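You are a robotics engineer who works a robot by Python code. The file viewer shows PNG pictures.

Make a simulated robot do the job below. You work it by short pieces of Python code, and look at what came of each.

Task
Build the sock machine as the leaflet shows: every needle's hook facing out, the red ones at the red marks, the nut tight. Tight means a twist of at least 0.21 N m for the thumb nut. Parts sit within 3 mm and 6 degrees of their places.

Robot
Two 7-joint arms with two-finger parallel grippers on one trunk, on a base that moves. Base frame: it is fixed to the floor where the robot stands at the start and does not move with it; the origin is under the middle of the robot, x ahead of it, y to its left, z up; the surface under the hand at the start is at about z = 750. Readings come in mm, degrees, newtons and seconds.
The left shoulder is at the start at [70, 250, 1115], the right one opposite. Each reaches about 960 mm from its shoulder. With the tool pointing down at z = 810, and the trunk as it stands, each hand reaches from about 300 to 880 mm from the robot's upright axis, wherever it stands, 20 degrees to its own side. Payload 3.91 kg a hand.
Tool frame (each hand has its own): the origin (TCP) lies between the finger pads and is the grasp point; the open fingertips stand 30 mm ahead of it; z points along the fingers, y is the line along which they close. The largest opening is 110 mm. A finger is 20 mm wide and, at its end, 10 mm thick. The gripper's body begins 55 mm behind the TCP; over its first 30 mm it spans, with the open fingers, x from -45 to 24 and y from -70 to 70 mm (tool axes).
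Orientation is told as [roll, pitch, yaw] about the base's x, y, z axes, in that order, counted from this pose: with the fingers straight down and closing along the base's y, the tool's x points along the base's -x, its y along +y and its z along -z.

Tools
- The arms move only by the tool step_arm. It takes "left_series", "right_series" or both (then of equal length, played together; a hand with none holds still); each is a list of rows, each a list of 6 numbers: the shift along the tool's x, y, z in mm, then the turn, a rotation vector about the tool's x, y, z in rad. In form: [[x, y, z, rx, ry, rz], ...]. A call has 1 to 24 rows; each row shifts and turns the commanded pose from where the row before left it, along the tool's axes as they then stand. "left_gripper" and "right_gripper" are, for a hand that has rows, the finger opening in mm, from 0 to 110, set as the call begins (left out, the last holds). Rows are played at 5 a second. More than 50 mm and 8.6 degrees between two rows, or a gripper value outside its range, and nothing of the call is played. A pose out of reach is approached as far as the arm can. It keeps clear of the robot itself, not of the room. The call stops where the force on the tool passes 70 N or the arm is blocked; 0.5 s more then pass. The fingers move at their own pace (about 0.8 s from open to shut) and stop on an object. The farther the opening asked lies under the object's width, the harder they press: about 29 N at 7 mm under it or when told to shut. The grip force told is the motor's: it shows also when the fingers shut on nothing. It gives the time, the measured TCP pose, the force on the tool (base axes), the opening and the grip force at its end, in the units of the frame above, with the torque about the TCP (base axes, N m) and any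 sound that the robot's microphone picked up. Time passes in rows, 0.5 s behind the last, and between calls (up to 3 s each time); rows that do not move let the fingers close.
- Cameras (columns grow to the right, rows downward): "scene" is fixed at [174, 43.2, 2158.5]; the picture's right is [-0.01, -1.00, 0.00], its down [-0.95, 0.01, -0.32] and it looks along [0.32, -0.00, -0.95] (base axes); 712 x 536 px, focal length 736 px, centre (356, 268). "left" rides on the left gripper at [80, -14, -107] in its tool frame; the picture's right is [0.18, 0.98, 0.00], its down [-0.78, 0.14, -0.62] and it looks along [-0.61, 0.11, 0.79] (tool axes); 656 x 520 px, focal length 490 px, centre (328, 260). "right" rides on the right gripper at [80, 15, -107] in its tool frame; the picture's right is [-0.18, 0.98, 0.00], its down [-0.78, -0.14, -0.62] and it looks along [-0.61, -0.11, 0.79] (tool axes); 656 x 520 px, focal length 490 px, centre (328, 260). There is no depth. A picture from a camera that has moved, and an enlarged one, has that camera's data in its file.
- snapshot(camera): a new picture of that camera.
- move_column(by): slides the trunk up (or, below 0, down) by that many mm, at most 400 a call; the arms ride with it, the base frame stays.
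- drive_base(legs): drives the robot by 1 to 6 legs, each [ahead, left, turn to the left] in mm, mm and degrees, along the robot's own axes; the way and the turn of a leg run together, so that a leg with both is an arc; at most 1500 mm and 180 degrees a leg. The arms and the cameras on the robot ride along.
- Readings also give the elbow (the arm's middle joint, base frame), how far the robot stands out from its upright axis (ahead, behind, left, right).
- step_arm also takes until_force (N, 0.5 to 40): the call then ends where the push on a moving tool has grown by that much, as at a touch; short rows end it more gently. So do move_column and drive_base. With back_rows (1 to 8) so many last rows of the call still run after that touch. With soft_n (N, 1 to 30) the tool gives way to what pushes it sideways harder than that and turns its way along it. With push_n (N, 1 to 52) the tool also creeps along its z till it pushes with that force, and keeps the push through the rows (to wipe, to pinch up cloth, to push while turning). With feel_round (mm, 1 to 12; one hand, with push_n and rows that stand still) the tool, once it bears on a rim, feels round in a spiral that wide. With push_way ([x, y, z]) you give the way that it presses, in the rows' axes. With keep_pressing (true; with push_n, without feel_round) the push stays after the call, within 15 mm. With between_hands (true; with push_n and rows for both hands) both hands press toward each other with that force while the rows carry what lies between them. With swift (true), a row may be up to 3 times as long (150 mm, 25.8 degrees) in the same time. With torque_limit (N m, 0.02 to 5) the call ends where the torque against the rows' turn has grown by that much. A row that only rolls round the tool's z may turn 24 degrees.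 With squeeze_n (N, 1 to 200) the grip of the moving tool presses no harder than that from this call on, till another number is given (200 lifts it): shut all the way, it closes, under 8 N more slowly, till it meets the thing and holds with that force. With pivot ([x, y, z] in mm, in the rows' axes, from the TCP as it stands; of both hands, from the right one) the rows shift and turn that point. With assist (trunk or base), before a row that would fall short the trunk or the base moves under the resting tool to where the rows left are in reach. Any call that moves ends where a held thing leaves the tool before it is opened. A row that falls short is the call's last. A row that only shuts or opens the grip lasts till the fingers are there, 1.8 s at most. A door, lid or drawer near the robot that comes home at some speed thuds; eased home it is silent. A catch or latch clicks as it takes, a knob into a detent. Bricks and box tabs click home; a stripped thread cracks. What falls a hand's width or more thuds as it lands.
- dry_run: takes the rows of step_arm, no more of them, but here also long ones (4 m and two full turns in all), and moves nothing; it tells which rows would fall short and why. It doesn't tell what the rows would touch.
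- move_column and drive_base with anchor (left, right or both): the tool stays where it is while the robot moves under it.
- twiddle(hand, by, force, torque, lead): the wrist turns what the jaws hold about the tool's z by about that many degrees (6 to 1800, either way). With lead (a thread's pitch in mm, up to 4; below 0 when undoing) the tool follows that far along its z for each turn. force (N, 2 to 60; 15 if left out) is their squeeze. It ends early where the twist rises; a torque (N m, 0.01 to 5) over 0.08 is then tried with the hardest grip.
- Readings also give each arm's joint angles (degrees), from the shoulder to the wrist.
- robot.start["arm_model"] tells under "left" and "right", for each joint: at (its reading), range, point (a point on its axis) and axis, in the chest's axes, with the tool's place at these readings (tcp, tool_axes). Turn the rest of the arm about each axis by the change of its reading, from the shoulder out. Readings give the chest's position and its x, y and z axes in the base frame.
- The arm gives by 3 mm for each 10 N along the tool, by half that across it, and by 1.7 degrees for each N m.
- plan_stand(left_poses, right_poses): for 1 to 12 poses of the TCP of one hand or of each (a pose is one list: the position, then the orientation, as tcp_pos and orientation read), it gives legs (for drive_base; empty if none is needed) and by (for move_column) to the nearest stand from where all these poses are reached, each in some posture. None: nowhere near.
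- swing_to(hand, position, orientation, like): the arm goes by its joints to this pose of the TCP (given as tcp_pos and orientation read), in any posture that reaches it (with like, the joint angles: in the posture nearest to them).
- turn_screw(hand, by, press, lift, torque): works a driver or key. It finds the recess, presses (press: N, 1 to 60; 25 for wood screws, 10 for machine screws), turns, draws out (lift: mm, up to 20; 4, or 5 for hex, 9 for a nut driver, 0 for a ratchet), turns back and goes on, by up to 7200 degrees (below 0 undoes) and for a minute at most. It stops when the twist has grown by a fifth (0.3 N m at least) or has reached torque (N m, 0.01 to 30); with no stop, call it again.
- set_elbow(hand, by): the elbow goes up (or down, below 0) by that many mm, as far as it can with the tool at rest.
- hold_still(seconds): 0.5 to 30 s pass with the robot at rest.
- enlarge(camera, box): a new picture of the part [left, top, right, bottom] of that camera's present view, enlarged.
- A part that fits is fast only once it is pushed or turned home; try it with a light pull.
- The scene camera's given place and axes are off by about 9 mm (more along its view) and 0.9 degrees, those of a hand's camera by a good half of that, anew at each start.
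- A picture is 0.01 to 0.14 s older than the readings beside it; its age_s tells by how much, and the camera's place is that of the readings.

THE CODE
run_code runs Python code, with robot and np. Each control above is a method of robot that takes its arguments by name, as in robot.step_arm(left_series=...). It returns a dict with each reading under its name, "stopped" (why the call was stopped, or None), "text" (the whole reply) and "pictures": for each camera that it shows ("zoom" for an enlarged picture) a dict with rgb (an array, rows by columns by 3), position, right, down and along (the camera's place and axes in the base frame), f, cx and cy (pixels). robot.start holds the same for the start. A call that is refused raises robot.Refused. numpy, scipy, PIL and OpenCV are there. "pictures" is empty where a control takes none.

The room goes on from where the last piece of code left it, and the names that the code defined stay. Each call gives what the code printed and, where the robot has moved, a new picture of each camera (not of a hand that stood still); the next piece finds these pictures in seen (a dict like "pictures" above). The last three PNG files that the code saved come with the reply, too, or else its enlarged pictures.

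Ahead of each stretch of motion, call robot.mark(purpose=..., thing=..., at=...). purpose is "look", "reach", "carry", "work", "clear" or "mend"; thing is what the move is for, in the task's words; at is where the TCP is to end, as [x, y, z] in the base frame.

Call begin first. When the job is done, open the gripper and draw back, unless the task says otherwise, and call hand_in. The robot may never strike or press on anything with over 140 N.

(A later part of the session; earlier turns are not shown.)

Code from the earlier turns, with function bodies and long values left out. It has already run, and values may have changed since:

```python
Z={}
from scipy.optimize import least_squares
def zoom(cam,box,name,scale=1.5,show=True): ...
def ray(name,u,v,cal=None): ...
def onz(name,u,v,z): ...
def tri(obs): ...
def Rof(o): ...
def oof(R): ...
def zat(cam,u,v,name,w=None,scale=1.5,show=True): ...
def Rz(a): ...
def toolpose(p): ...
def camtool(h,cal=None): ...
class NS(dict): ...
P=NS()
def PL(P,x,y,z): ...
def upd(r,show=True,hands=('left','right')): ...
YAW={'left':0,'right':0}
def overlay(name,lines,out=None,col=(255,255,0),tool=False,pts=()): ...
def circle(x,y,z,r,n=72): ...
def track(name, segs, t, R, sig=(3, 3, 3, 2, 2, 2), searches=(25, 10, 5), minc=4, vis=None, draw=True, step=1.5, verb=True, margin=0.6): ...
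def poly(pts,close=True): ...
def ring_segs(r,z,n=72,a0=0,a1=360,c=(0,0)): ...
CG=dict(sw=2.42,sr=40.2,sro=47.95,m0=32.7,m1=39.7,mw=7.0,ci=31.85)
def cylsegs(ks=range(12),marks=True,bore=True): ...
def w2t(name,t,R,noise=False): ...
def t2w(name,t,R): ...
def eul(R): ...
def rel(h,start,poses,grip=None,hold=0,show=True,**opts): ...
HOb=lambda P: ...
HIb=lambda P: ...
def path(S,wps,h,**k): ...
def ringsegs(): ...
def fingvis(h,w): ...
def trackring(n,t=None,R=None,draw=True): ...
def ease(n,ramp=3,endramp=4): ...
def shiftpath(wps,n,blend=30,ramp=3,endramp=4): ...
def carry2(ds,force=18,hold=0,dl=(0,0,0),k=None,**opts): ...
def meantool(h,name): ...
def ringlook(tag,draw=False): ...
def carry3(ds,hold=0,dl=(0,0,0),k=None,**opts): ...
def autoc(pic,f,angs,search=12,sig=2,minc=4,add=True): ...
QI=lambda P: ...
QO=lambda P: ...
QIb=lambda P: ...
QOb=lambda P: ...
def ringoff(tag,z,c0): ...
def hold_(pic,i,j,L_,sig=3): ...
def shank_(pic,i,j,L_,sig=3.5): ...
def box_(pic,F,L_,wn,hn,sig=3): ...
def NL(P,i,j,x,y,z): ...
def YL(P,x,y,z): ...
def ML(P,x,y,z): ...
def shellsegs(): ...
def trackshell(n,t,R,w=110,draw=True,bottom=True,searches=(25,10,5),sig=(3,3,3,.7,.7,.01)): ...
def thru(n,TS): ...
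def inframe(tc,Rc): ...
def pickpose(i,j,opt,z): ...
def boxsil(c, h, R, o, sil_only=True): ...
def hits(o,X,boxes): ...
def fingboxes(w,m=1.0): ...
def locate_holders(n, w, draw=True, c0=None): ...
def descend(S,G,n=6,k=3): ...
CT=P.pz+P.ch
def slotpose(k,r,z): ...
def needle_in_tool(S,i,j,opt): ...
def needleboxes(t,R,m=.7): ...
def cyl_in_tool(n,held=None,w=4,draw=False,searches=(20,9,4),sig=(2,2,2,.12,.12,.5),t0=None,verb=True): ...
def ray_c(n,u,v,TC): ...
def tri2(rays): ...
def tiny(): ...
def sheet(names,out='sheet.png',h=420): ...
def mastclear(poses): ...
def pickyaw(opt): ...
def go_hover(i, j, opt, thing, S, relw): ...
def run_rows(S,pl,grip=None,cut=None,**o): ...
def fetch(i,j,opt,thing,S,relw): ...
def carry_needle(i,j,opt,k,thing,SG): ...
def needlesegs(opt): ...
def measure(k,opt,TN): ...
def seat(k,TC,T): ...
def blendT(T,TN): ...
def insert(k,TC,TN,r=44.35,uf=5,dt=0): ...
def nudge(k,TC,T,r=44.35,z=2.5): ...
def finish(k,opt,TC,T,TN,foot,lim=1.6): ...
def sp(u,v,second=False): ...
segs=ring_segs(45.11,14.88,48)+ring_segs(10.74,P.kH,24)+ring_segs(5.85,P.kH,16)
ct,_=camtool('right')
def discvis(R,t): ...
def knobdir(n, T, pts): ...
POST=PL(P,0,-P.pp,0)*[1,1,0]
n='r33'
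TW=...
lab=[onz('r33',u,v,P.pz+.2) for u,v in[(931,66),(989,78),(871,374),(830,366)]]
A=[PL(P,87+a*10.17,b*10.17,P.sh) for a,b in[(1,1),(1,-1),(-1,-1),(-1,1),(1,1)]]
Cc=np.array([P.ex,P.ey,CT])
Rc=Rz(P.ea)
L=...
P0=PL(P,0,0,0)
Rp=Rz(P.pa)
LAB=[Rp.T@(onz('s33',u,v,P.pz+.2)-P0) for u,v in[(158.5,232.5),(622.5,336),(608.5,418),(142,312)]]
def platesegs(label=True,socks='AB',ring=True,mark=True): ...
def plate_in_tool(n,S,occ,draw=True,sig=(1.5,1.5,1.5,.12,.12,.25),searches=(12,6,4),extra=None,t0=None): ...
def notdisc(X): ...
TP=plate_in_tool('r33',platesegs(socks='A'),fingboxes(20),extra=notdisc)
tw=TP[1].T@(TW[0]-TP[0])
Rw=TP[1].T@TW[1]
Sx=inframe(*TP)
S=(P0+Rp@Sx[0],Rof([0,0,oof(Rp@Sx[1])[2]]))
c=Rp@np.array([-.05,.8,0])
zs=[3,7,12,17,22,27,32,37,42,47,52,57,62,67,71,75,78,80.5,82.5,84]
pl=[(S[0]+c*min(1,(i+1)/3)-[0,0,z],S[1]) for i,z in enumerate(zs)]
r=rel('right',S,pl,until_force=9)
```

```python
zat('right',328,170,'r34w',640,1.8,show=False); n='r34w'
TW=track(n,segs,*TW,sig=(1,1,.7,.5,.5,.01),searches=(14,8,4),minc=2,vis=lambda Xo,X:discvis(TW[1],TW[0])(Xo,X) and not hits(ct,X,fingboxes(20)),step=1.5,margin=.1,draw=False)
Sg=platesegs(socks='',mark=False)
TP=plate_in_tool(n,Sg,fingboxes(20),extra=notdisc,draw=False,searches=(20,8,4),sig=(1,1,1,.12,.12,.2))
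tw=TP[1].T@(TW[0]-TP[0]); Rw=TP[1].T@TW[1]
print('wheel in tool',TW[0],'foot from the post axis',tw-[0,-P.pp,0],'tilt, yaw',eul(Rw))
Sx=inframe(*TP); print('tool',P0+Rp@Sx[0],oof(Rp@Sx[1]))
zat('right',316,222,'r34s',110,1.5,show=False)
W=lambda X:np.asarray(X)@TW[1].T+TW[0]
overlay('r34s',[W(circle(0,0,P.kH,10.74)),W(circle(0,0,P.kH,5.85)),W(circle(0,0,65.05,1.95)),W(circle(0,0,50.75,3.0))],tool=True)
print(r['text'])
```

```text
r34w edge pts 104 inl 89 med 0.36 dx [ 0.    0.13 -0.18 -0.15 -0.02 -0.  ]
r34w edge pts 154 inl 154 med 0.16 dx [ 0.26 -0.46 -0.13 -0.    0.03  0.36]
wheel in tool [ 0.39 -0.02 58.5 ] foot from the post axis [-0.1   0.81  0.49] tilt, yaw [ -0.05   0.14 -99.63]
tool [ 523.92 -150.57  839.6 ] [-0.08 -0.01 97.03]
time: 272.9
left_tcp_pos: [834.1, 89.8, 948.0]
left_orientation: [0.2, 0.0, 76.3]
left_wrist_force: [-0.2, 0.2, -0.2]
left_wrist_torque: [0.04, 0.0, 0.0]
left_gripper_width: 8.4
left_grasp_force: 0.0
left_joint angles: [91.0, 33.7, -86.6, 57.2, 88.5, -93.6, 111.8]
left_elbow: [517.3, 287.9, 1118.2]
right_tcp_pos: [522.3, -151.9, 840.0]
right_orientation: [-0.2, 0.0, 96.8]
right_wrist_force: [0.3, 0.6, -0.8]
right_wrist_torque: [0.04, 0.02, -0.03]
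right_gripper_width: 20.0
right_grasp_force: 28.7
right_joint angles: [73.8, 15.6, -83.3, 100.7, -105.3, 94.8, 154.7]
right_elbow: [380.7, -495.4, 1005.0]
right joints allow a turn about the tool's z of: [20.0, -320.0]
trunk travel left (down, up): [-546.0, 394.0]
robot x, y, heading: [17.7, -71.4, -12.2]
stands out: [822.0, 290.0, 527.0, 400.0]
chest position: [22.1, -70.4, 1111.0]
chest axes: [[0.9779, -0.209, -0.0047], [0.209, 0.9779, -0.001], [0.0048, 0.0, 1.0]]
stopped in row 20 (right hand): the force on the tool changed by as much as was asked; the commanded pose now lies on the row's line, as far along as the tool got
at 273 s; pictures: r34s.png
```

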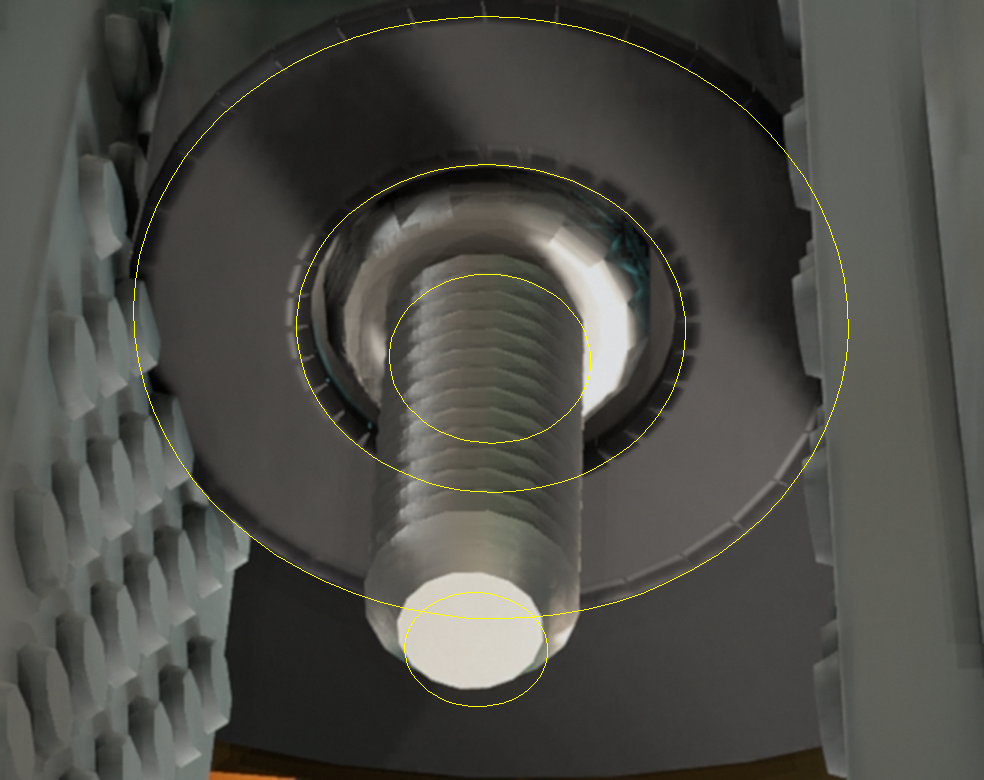

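```python
S=(P0+Rp@Sx[0],Rof([0,0,96.9]))
WASH=np.array([530.55,-265.0,0])
hv=WASH+[0,0,820]
pl=[S]+[(S[0]+[0,0,z],S[1]) for z in(5,17,33)]
pl+=path(pl[-1],[(S[0]+[1,-8,52],-258),(WASH+[-1,22,884],-212),(hv+[0,0,22],-192),(hv,-190)],'right',v=22,a=8.0,blend=[14,30,14],ramp=.8,endramp=4)
print(len(pl))
for a in pl: print(a[0].round(),oof(a[1]).round())
robot.mark(purpose='reach',thing='washer',at=[531,-265,793])
r=rel('right',S,pl,grip=37); YAW['right']=-190
zat('right',328,130,'r35',300,1.6)
```

```text
16
[ 524. -151.  840.] [ 0.  0. 97.]
[ 524. -151.  845.] [ 0.  0. 97.]
[ 524. -151.  857.] [ 0.  0. 97.]
[ 524. -151.  873.] [ 0.  0. 97.]
[ 525. -161.  889.] [  0.   0. 103.]
[ 526. -176.  890.] [  0.   0. 111.]
[ 527. -190.  889.] [  0.   0. 119.]
[ 527. -205.  887.] [  0.   0. 127.]
[ 528. -219.  886.] [  0.   0. 135.]
[ 529. -233.  882.] [  0.   0. 143.]
[ 530. -245.  875.] [  0.   0. 151.]
[ 530. -255.  862.] [  0.   0. 159.]
[ 530. -262.  846.] [  0.   0. 166.]
[ 531. -265.  832.] [  0.   0. 169.]
[ 531. -265.  823.] [  0.   0. 170.]
[ 531. -265.  820.] [  0.   0. 170.]
t 276.6 stopped None
 right [528.9, -266.3, 819.9] [0.4, 0.1, 169.8] F[0.2, -0.5, -0.5] T[-0.01, 0.02, 0.03] w 36.8 g 0.0 q [75, 30, -86, 104, -104, 90, 72]
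  | right joints allow a turn about the tool's z of: [100.0, -240.0]
at 277 s; pictures: scene, right, r35.png
```

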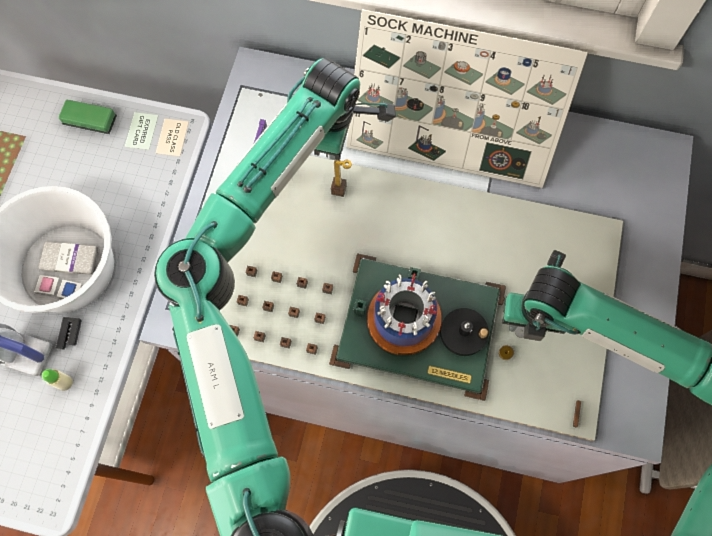

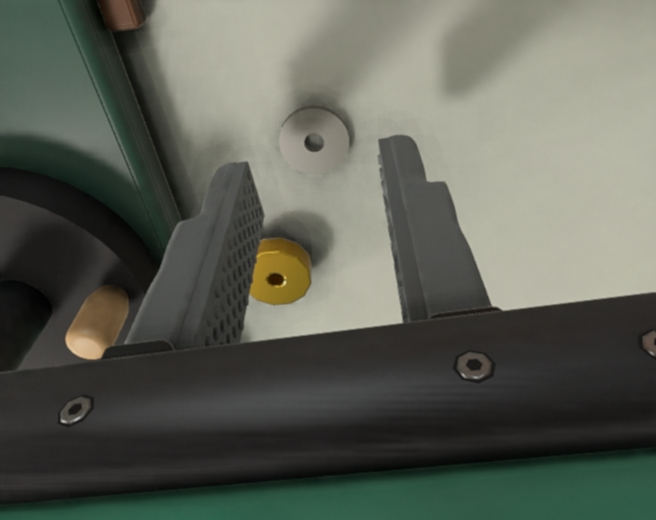

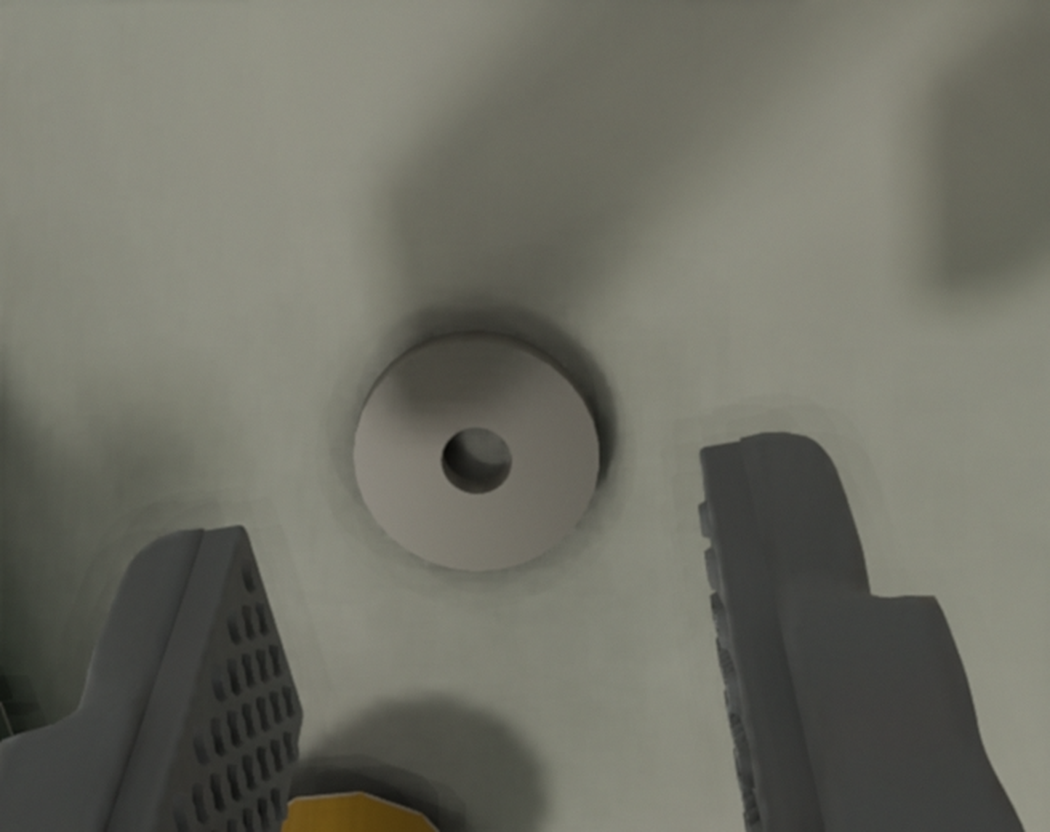

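```python
zat('right',314,140,'r35w',110,1.3)
zat('right',280,272,'r35n',110,1.3)
zoom('scene',[470,310,560,378],'s35',1.4)
```

```text
at 277 s; pictures: r35w.png, r35n.png, s35.png
```

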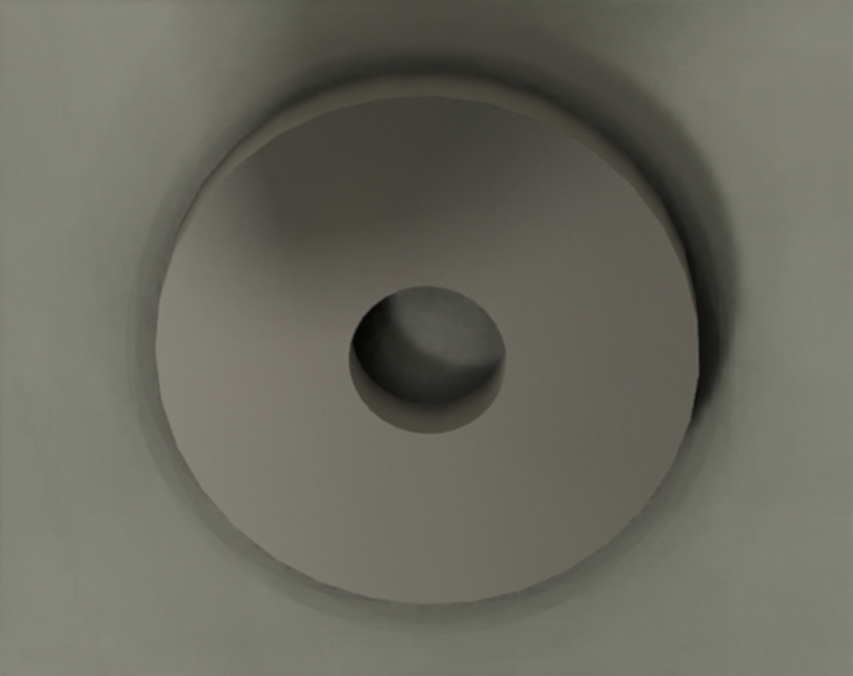

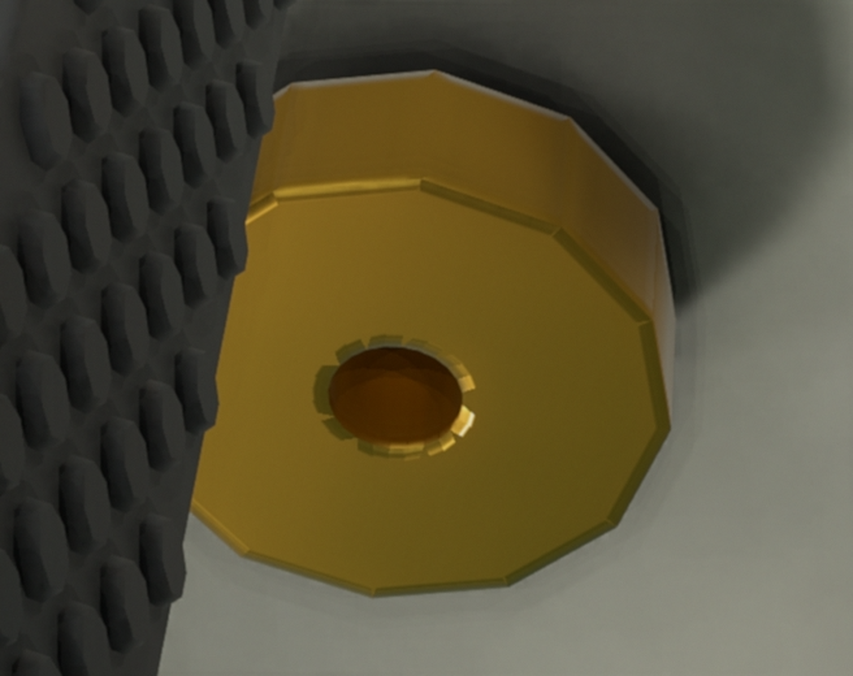

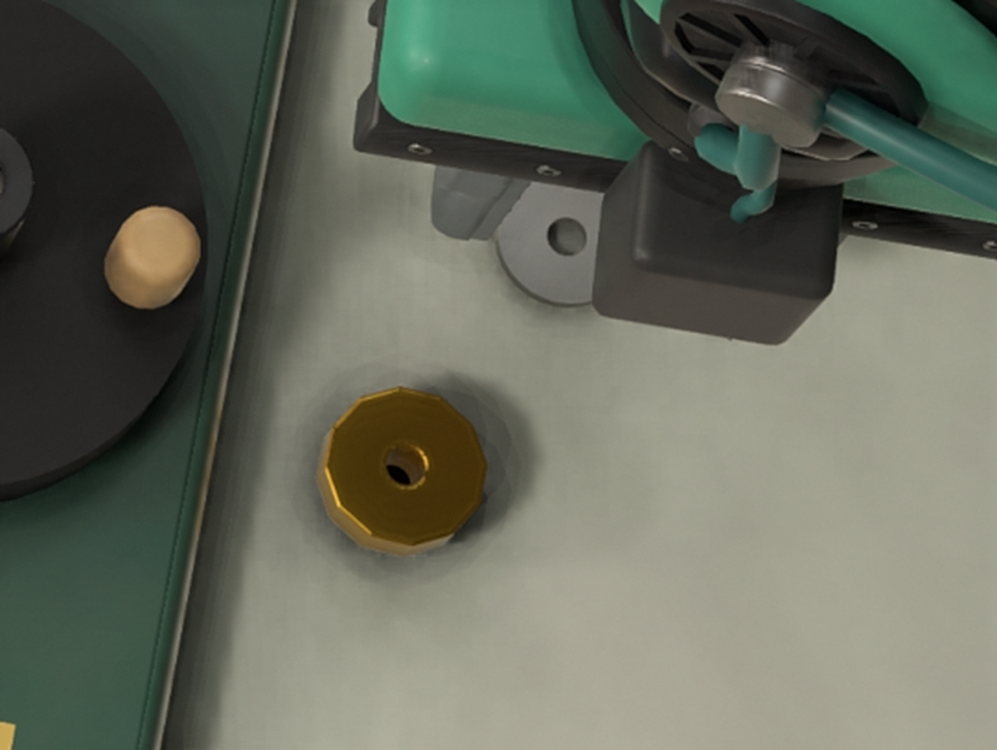

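```python
n='r35w'
a,B=toolpose(Z[n]); print('pose',a,oof(B))
for th in(2.5,):
    top=[onz(n,u,v,P.zb+th) for u,v in[(156,345),(699,352),(428,604),(428,96),(240,536),(618,534),(254,153)]]
    hole=[onz(n,u,v,P.zb+th) for u,v in[(349,358),(506,358),(428,286),(428,434)]]
    def cf(X):
        X=np.array(X)[:,:2]; s=least_squares(lambda p:np.hypot(*(X-p[:2]).T)-p[2],np.r_[X.mean(0),5]); return s.x.round(2),np.abs(s.fun).max().round(2)
    print(cf(top),cf(hole))
def height(n,top,bot,z0):
    b=onz(n,*bot,z0); o,d=ray(n,*top); t=np.dot((b-o)[:2],d[:2])/np.dot(d[:2],d[:2]); return (o+t*d)[2]-z0
print('washer thick',height(n,(428,434),(428,405),P.zb),height(n,(428,96),(428,72),P.zb))
print('washer tri',tri([('r35w',427.5,359),('s35',567,237)]))
n='r35n'
print('nut h',[height(n,t,b,P.zb) for t,b in[((421,178),(435,69)),((559,228),(571,117)),((652,321),(659,210)),((274,194),(290,83))]])
print('nut tri',tri([('r35n',395,395),('s35',406,466)]))
V=[onz(n,u,v,P.zb+9) for u,v in[(421,178),(559,228),(652,321),(671,430),(618,526),(509,586),(373,598),(243,556),(274,194)]]
c=cf(V); print(c,[round(float(np.degrees(np.arctan2(*(v[:2]-c[0][:2])[::-1]))%30),1) for v in V])
print(cf([onz(n,u,v,P.zb+8.5) for u,v in[(329,396),(463,398),(392,346),(398,445)]]),cf([onz(n,u,v,P.zb+9) for u,v in[(314,392),(476,400),(390,334),(400,458)]]))
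tiny()
```

```text
pose [ 528.59 -265.38  820.44] [  0.29   0.2  169.84]
(array([ 529.52, -263.93,   12.01]), np.float64(0.12)) (array([ 529.57, -263.98,    3.49]), np.float64(0.02))
washer thick 2.943697223676736 2.7281071966962145
washer tri (array([ 530.07, -264.42,  766.69]), [0.2, 0.2])
nut h [np.float64(9.293041276280746), np.float64(9.41629445965225), np.float64(9.290372289292577), np.float64(9.382387455039066)]
nut tri (array([ 486.93, -231.66,  777.33]), [0.14, 0.14])
(array([ 482.77, -229.22,   14.38]), np.float64(0.13)) [0.9, 1.0, 0.6, 0.7, 0.9, 0.8, 0.7, 0.6, 0.9]
(array([ 482.52, -229.03,    3.44]), np.float64(0.05)) (array([ 482.87, -229.18,    4.21]), np.float64(0.01))
at 277 s; pictures: x.png
```

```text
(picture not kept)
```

```python
a,B=toolpose(Z['r35w'])
S=(a,Rof([0,0,169.8])); c=np.array([1.2,1.3,0])
zs=[4,9,14,18.5,22,24.5,26,27.2,28.4,29.6,30.8]
pl=[(S[0]+c*min(1,(i+1)/3)-[0,0,z],S[1]) for i,z in enumerate(zs)]
robot.mark(purpose='reach',thing='washer',at=[530,-264,793])
r=rel('right',S,pl,grip=32,until_force=3)
zat('right',316,170,'r36',200,1.5)
```

```text
t 279.3 stopped stopped in row 11 (right hand): the force on the tool changed by as much as was asked; the commanded pose now lies on the row's line, as far along as the tool got
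 right [530.0, -263.7, 791.9] [0.4, 0.0, 169.8] F[-0.6, -0.4, -0.1] T[0.0, 0.03, 0.01] w 32.1 g 0.1 q [73, 30, -87, 103, -106, 88, 71]
  | right joints allow a turn about the tool's z of: [110.0, -240.0]
  | stopped in row 11 (right hand): the force on the tool changed by as much as was asked; the commanded pose now lies on the row's line, as far along as the tool got
at 279 s; pictures: scene, right, r36.png
```

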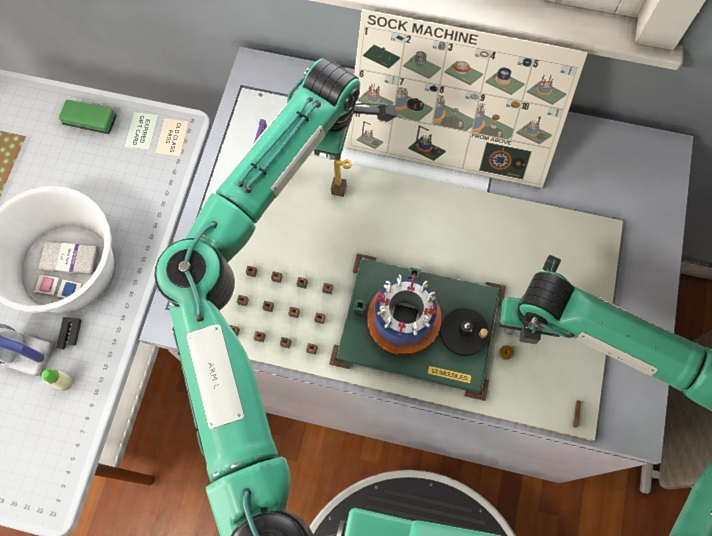

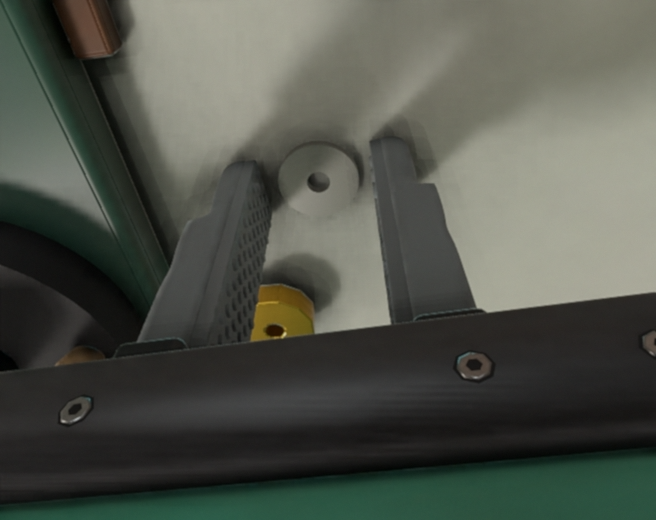

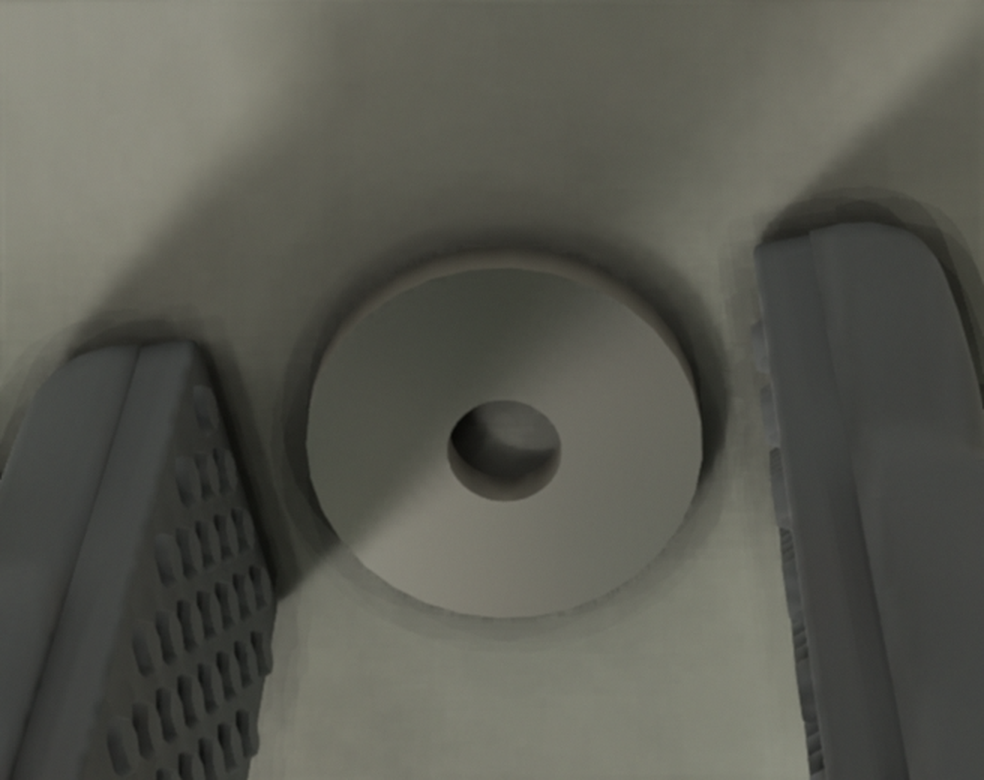

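```python
Rdown=np.diag([1.,-1,-1])
wsegs=ring_segs(12.0,0,40)+ring_segs(3.49,0,20)
def washer_in_tool(n,w,t0=(0,0,27.3),R0=Rdown,sig=(2,2,1.5,.3,.3,.001),searches=(25,10,4),draw=True):
    def vis(Xo,X):
        if hits(ct,X,fingboxes(w,1.2)): return False
        return True
    return track(n,wsegs,t0,R0,sig=sig,searches=searches,minc=2,vis=vis,step=.7,margin=.05,draw=draw)
TWa=washer_in_tool('r36',32,t0=(-.5,0,27.3),searches=(12,6,3)); print(TWa[0],eul(TWa[1]))
```

```text
r36 edge pts 145 inl 143 med 0.21 dx [0.86 0.26 0.01 0.53 0.19 0.  ]
[ 0.36  0.26 27.31] [-179.47    0.19    0.  ]
at 279 s; pictures: r36.png
```

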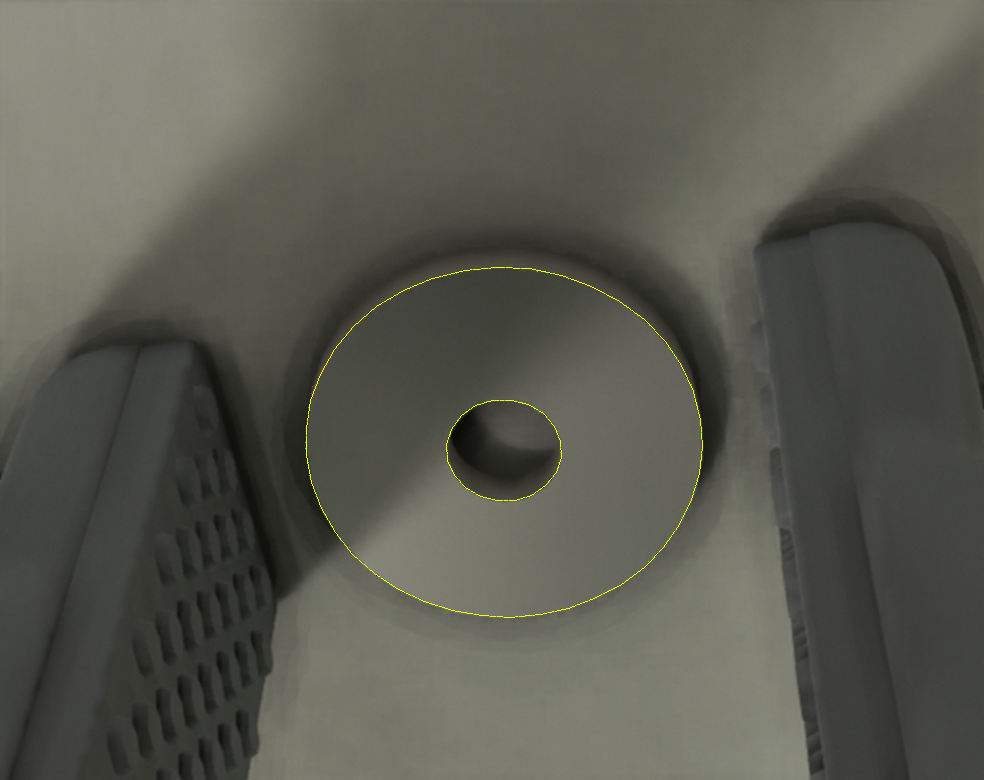

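```python
S=(np.array([529.9,-263.9,792.7]),Rof([0,0,169.8]))
hv=POST+[0,0,900]
pl=[S,S]+[(S[0]+[0,0,z],S[1]) for z in(3,11)]
pl+=path(pl[-1],[(S[0]+[0,6,75],-176),((S[0]+hv)/2*[1,1,0]+[0,12,910],-140),(hv+[0,0,7],-112),(hv,-110)],'right',v=24,a=8,blend=[30,30,8],ramp=1,endramp=4)
print(len(pl))
for a in pl: print(a[0].round(),oof(a[1]).round())
robot.mark(purpose='carry',thing='washer',at=[524,-152,861])
r=rel('right',S,pl,grip=0,squeeze_n=14); YAW['right']=-110
zat('right',316,150,'r37',200,1.6)
```

```text
17
[ 530. -264.  793.] [  0.   0. 170.]
[ 530. -264.  793.] [  0.   0. 170.]
[ 530. -264.  796.] [  0.   0. 170.]
[ 530. -264.  804.] [  0.   0. 170.]
[ 530. -262.  822.] [  0.   0. 174.]
[ 530. -259.  846.] [  0.   0. 179.]
[ 530. -251.  866.] [   0.    0. -173.]
[ 529. -239.  880.] [   0.    0. -165.]
[ 528. -226.  889.] [   0.    0. -158.]
[ 528. -213.  898.] [   0.    0. -150.]
[ 527. -200.  904.] [   0.    0. -142.]
[ 526. -187.  908.] [   0.    0. -134.]
[ 525. -174.  909.] [   0.    0. -126.]
[ 525. -163.  908.] [   0.    0. -119.]
[ 524. -155.  907.] [   0.    0. -114.]
[ 524. -152.  904.] [   0.    0. -111.]
[ 524. -152.  900.] [   0.    0. -110.]
t 283.5 stopped None
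 right [524.6, -151.7, 899.6] [0.2, 0.1, -110.2] F[-0.5, -0.2, -0.6] T[-0.01, -0.01, 0.04] w 21.6 g 12.1 q [83, 16, -85, 102, -96, 94, 3]
  | right joints allow a turn about the tool's z of: [170.0, -170.0]
at 284 s; pictures: scene, right, r37.png
```

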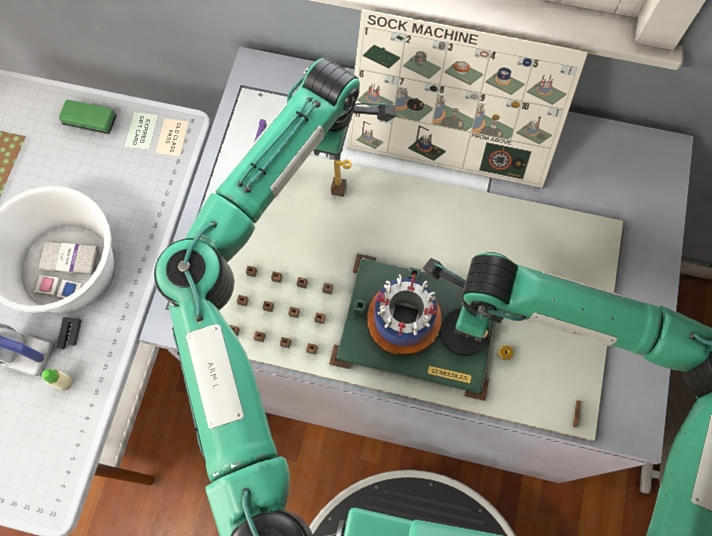

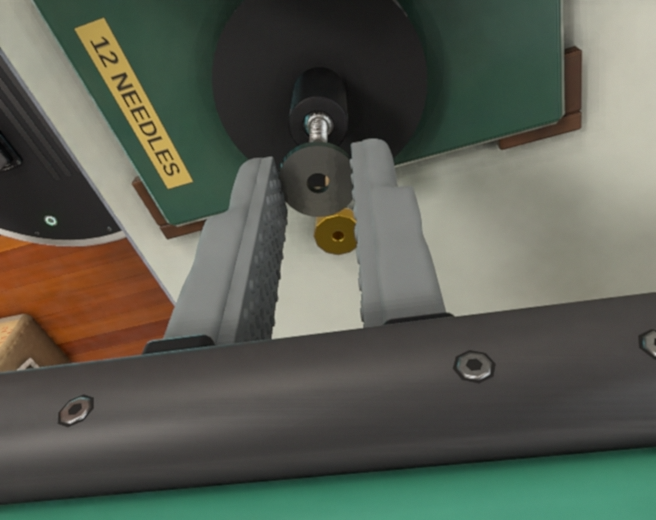

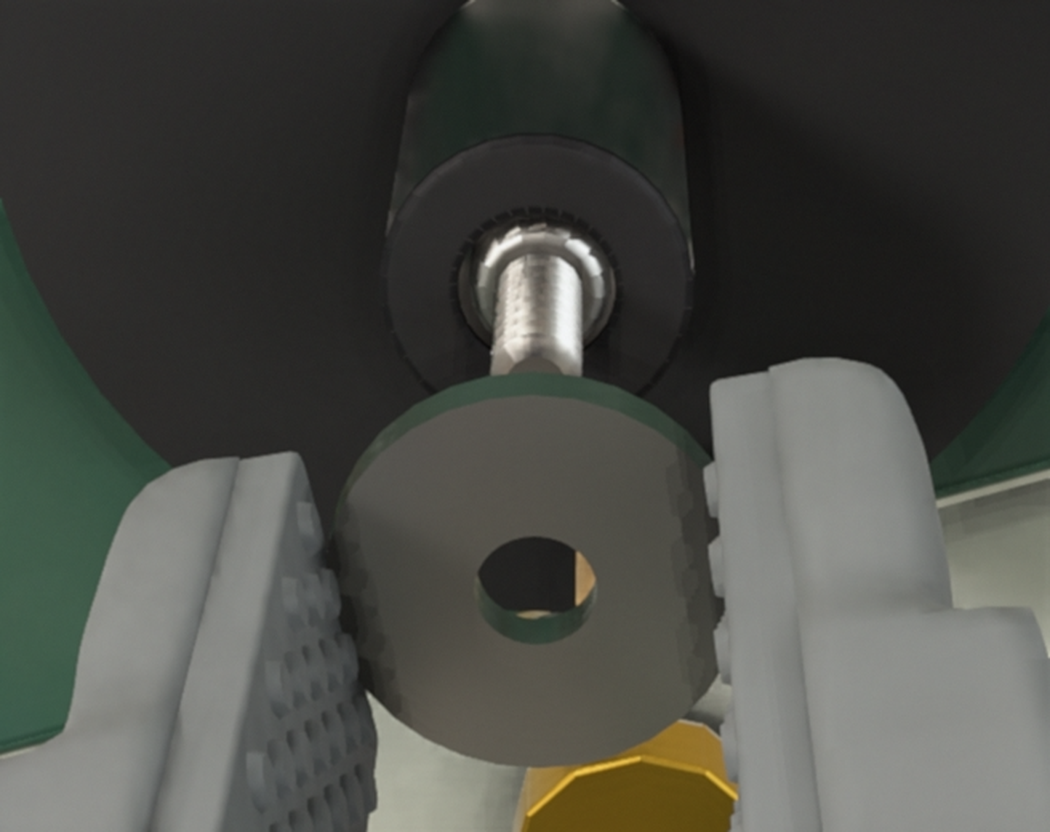

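```python
TWa=washer_in_tool('r37',21.6,t0=TWa[0],sig=(1,1,1,3,3,.001),searches=(12,6,3),draw=False); print('washer',TWa[0],eul(TWa[1]))
zat('right',328,170,'r37w',640,1.8,show=False)
occ=fingboxes(21.6)+[(np.array([0,0,28.7]),(12,12,2),np.eye(3))]
TP=plate_in_tool('r37w',platesegs(socks='',mark=False),occ,draw=False,searches=(20,8,4),sig=(.8,.8,.8,.12,.12,.2))
tip=TP[0]+TP[1]@[0,-P.pp,P.ph]; print('tip in tool from the label',tip)
zat('right',318,128,'r37s',70,1.3,show=False)
W=lambda X:(np.asarray(X)+[0,-P.pp,0])@TP[1].T+TP[0]
overlay('r37s',[W(circle(0,0,P.kH,11)),W(circle(0,0,P.ph,1.95)),W(circle(0,0,P.ph-1.5,3.0)),W(circle(0,0,50.75,3.0)),W(circle(0,0,49,5.0))],tool=True)
```

```text
r37 edge pts 96 inl 95 med 0.25 dx [-0.33 -0.22  0.15 -0.12 -0.18 -0.  ]
washer [ 0.03  0.04 27.46] [179.88  -0.18   0.  ]
r37w edge pts 154 inl 154 med 0.25 dx [-0.54  1.17  0.09  0.13 -0.03  0.33]
tip in tool from the label [ 0.16  0.1  53.93]
at 284 s; pictures: r37s.png
```

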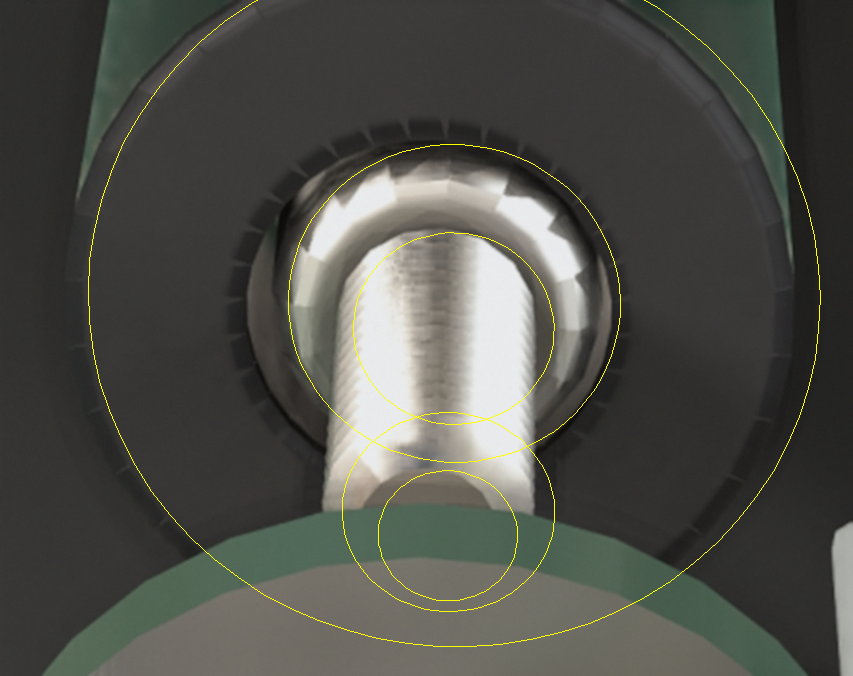

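```python
c=np.array([.22,-.45,0]); zs=[4,9,14,18,21,23.5,26,29,32,34.5,36.5,38,39.5,41,42.5]
pts=[c*min(1,(i+1)/3)+[0,0,z] for i,z in enumerate(zs)]
rows=[[float(x) for x in np.r_[d,0,0,0]] for d in np.diff(np.vstack([np.zeros(3)]+pts),axis=0)]
robot.mark(purpose='carry',thing='washer',at=[524,-152,862])
r=upd(robot.step_arm(right_series=rows,until_force=4),True,('right',))
zat('right',316,180,'r38',160,1.6)
```

```text
t 286.9 stopped stopped in row 14 (right hand): the force on the tool changed by as much as was asked; the commanded pose now lies on the row's line, as far along as the tool got
 right [522.3, -151.9, 861.8] [0.2, 0.1, -110.2] F[-1.0, -0.8, -0.2] T[-0.02, -0.02, 0.01] w 21.6 g 12.6 q [80, 16, -88, 101, -100, 91, 3]
  | right joints allow a turn about the tool's z of: [170.0, -170.0]
  | stopped in row 14 (right hand): the force on the tool changed by as much as was asked; the commanded pose now lies on the row's line, as far along as the tool got
at 287 s; pictures: scene, right, r38.png
```

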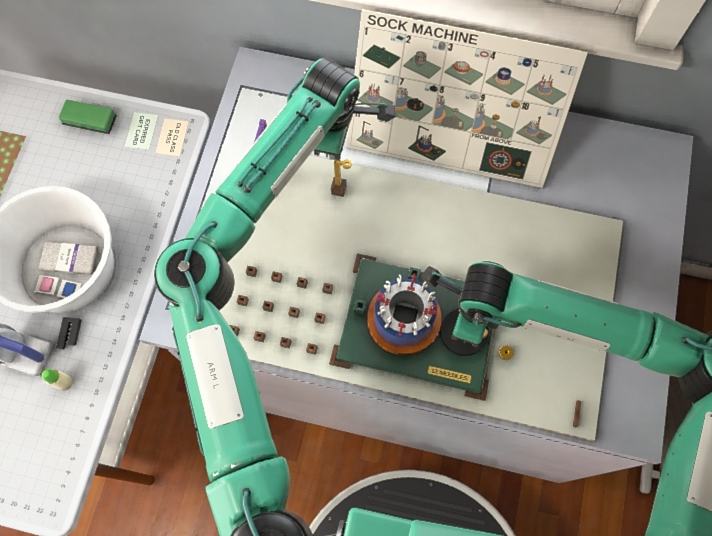

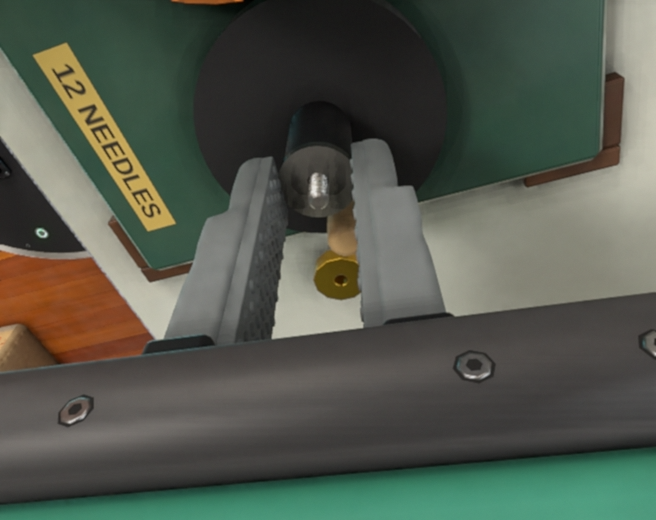

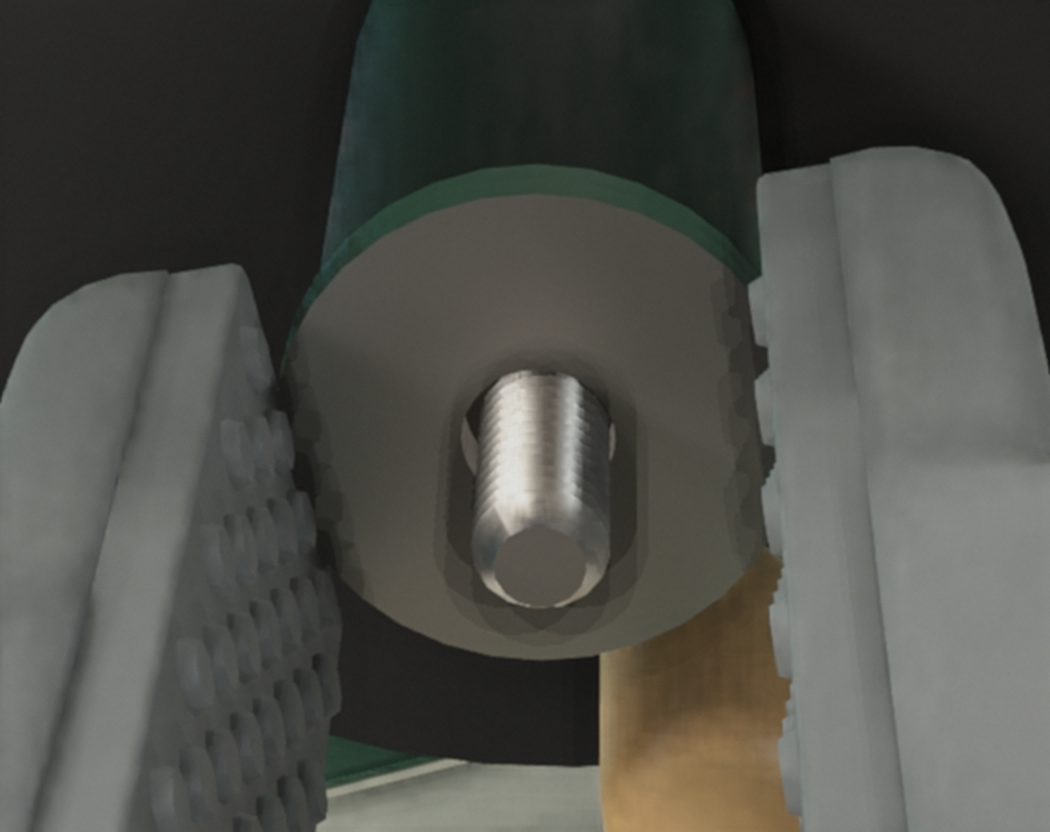

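```python
zat('right',338,276,'r38n',90,1.2,show=False)
TWa2=washer_in_tool('r38',21.6,t0=TWa[0],sig=(1,1,1,3,3,.001),searches=(12,6,3),draw=False); print('washer',TWa2[0],eul(TWa2[1]))
S=(POST+[0,0,861.8],Rof([0,0,-110.1]))
NUT=np.array([486.9,-231.7,0]); hv=NUT+[0,0,826]
pl=[S]+[(S[0]+[0,0,z],S[1]) for z in(4,12)]
pl+=path(pl[-1],[(S[0]+[-2,-4,24],-110),(NUT+[6,13,880],-106),(hv+[0,0,14],-104.2),(hv,-104.2)],'right',v=22,a=8.0,blend=[10,28,10],ramp=.8,endramp=4)
print(len(pl))
for a in pl: print(a[0].round(),oof(a[1]).round())
robot.mark(purpose='reach',thing='thumb nut',at=[487,-232,796])
r=rel('right',S,pl,grip=40,squeeze_n=200); YAW['right']=-104.2
zat('right',318,140,'r39',150,1.5)
```

```text
r38 edge pts 92 inl 84 med 0.35 dx [-0.07 -0.05  0.07  0.15 -0.32 -0.  ]
washer [-0.05 -0.01 27.52] [-179.85   -0.32   -0.  ]
11
[ 524. -152.  862.] [   0.    0. -110.]
[ 524. -152.  866.] [   0.    0. -110.]
[ 524. -152.  874.] [   0.    0. -110.]
[ 517. -166.  885.] [   0.    0. -109.]
[ 508. -185.  883.] [   0.    0. -108.]
[ 499. -204.  880.] [   0.    0. -107.]
[ 492. -221.  869.] [   0.    0. -106.]
[ 489. -228.  851.] [   0.    0. -105.]
[ 487. -231.  838.] [   0.    0. -104.]
[ 487. -232.  829.] [   0.    0. -104.]
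[ 487. -232.  826.] [   0.    0. -104.]
t 289.8 stopped None
 right [485.7, -230.8, 823.6] [0.2, -0.1, -104.2] F[-0.8, -0.9, 0.1] T[0.01, 0.01, 0.0] w 39.4 g 0.1 q [77, 29, -90, 111, -103, 89, -5]
  | right joints allow a turn about the tool's z of: [190.0, -160.0]
at 290 s; pictures: scene, right, r39.png
```

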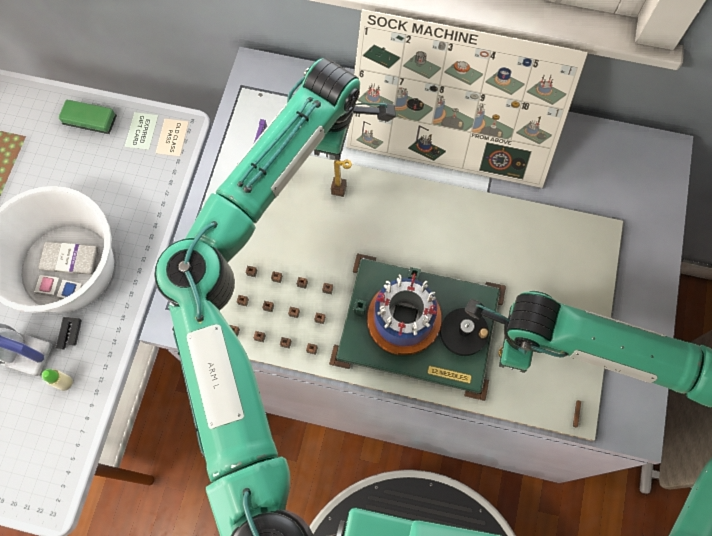

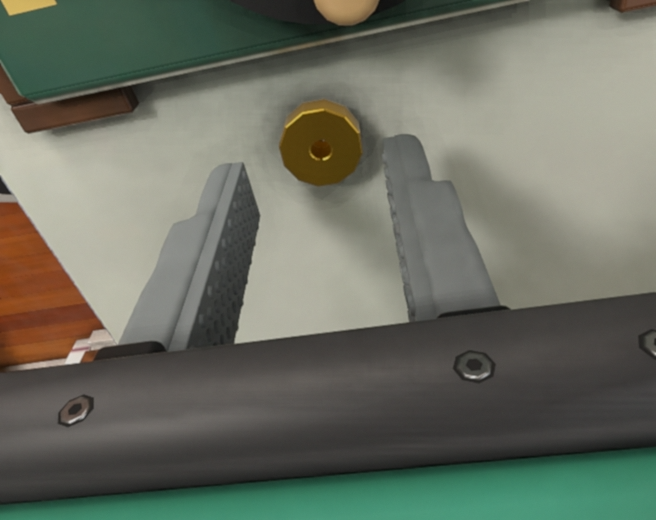

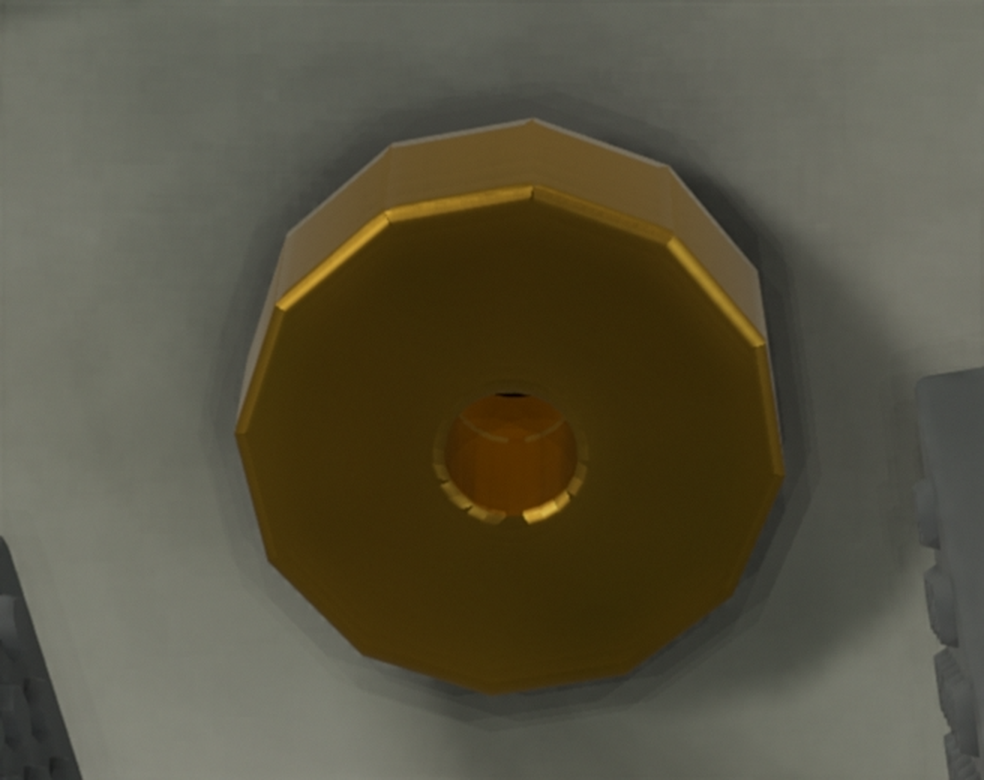

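```python
NR=14.0
def nutsegs():
    V=[Rz(30*k)@[NR,0,0] for k in range(12)]
    S=poly([v-[0,0,.45] for v in V])
    return S+poly([v-[0,0,9.0] for v in V])+ring_segs(3.33,-.6,16)
def nut_in_tool(n,w,t0,R0,sig=(2,2,1.5,.2,.2,2),searches=(25,10,4),draw=True):
    o=R0.T@(ct-np.array(t0))
    def vis(Xo,X):
        if hits(ct,X,fingboxes(w,1.2)): return False
        rr=np.hypot(*Xo[:2])
        if rr<5: return np.dot(o[:2],Xo[:2])>0
        front=np.dot(o[:2]-Xo[:2],Xo[:2])/rr/np.linalg.norm(o[:2]-Xo[:2])
        return front>.2 if Xo[2]<-5 else front<-.05
    return track(n,nutsegs(),t0,R0,sig=sig,searches=searches,minc=3,vis=vis,step=.6,margin=.25,draw=draw)
t0,R0_=w2t('r39',NUT+[0,0,777.1],Rz(.8))
TN=nut_in_tool('r39',39.4,t0,R0_); print(TN[0],eul(TN[1]),t2w('r39',*TN)[0],toolpose(Z['r39'])[0])
print(tri([('r39',511,454),('s35',406,466),('r35n',395,395)]))
```

```text
r39 edge pts 135 inl 131 med 0.22 dx [ 1.26  0.72  0.84  0.1  -0.25  0.16]
[ 0.93  0.74 47.7 ] [179.97  -0.44  75.18] [ 487.91 -230.66  776.26] [ 486.73 -231.23  823.96]
(array([ 487.2 , -231.3 ,  776.53]), [1.08, 0.66, 0.64])
at 290 s; pictures: r39.png
```

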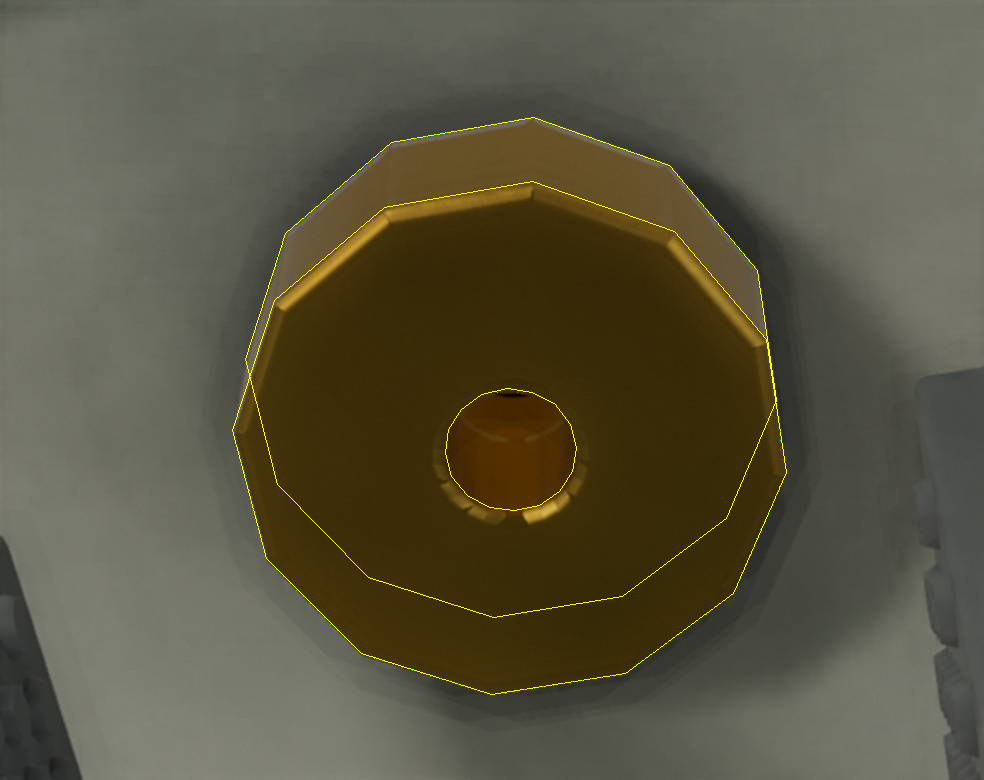

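```python
def trows(c,zs,k=3):
    pts=[np.array(c,float)*min(1,(i+1)/k)+[0,0,z] for i,z in enumerate(zs)]
    return [[float(x) for x in np.r_[d,0,0,0]] for d in np.diff(np.vstack([np.zeros(3)]+pts),axis=0)]
robot.mark(purpose='reach',thing='thumb nut',at=[487,-231,795])
r=upd(robot.step_arm(right_series=trows([.85,.7,0],[5,12,19,24.5,27.5,28.5]),right_gripper=35),True,('right',))
zat('right',318,185,'r40',170,1.5,show=False)
TN=nut_in_tool('r40',35,TN[0]-[.85,.7,28.5],TN[1],sig=(1.5,1.5,1,.2,.2,1)); print(TN[0],eul(TN[1]))
```

```text
t 291.5 stopped None
 right [488.5, -231.6, 794.3] [0.2, -0.1, -104.2] F[-0.2, -1.0, 0.2] T[0.01, 0.03, 0.01] w 34.7 g 0.2 q [75, 28, -92, 110, -106, 87, -6]
  | right joints allow a turn about the tool's z of: [190.0, -170.0]
r40 edge pts 147 inl 135 med 0.24 dx [-0.22 -0.79 -0.59  0.05 -0.01 -0.02]
[-0.15 -0.75 18.62] [179.97  -0.5   75.16]
at 292 s; pictures: scene, right, r40.png
```

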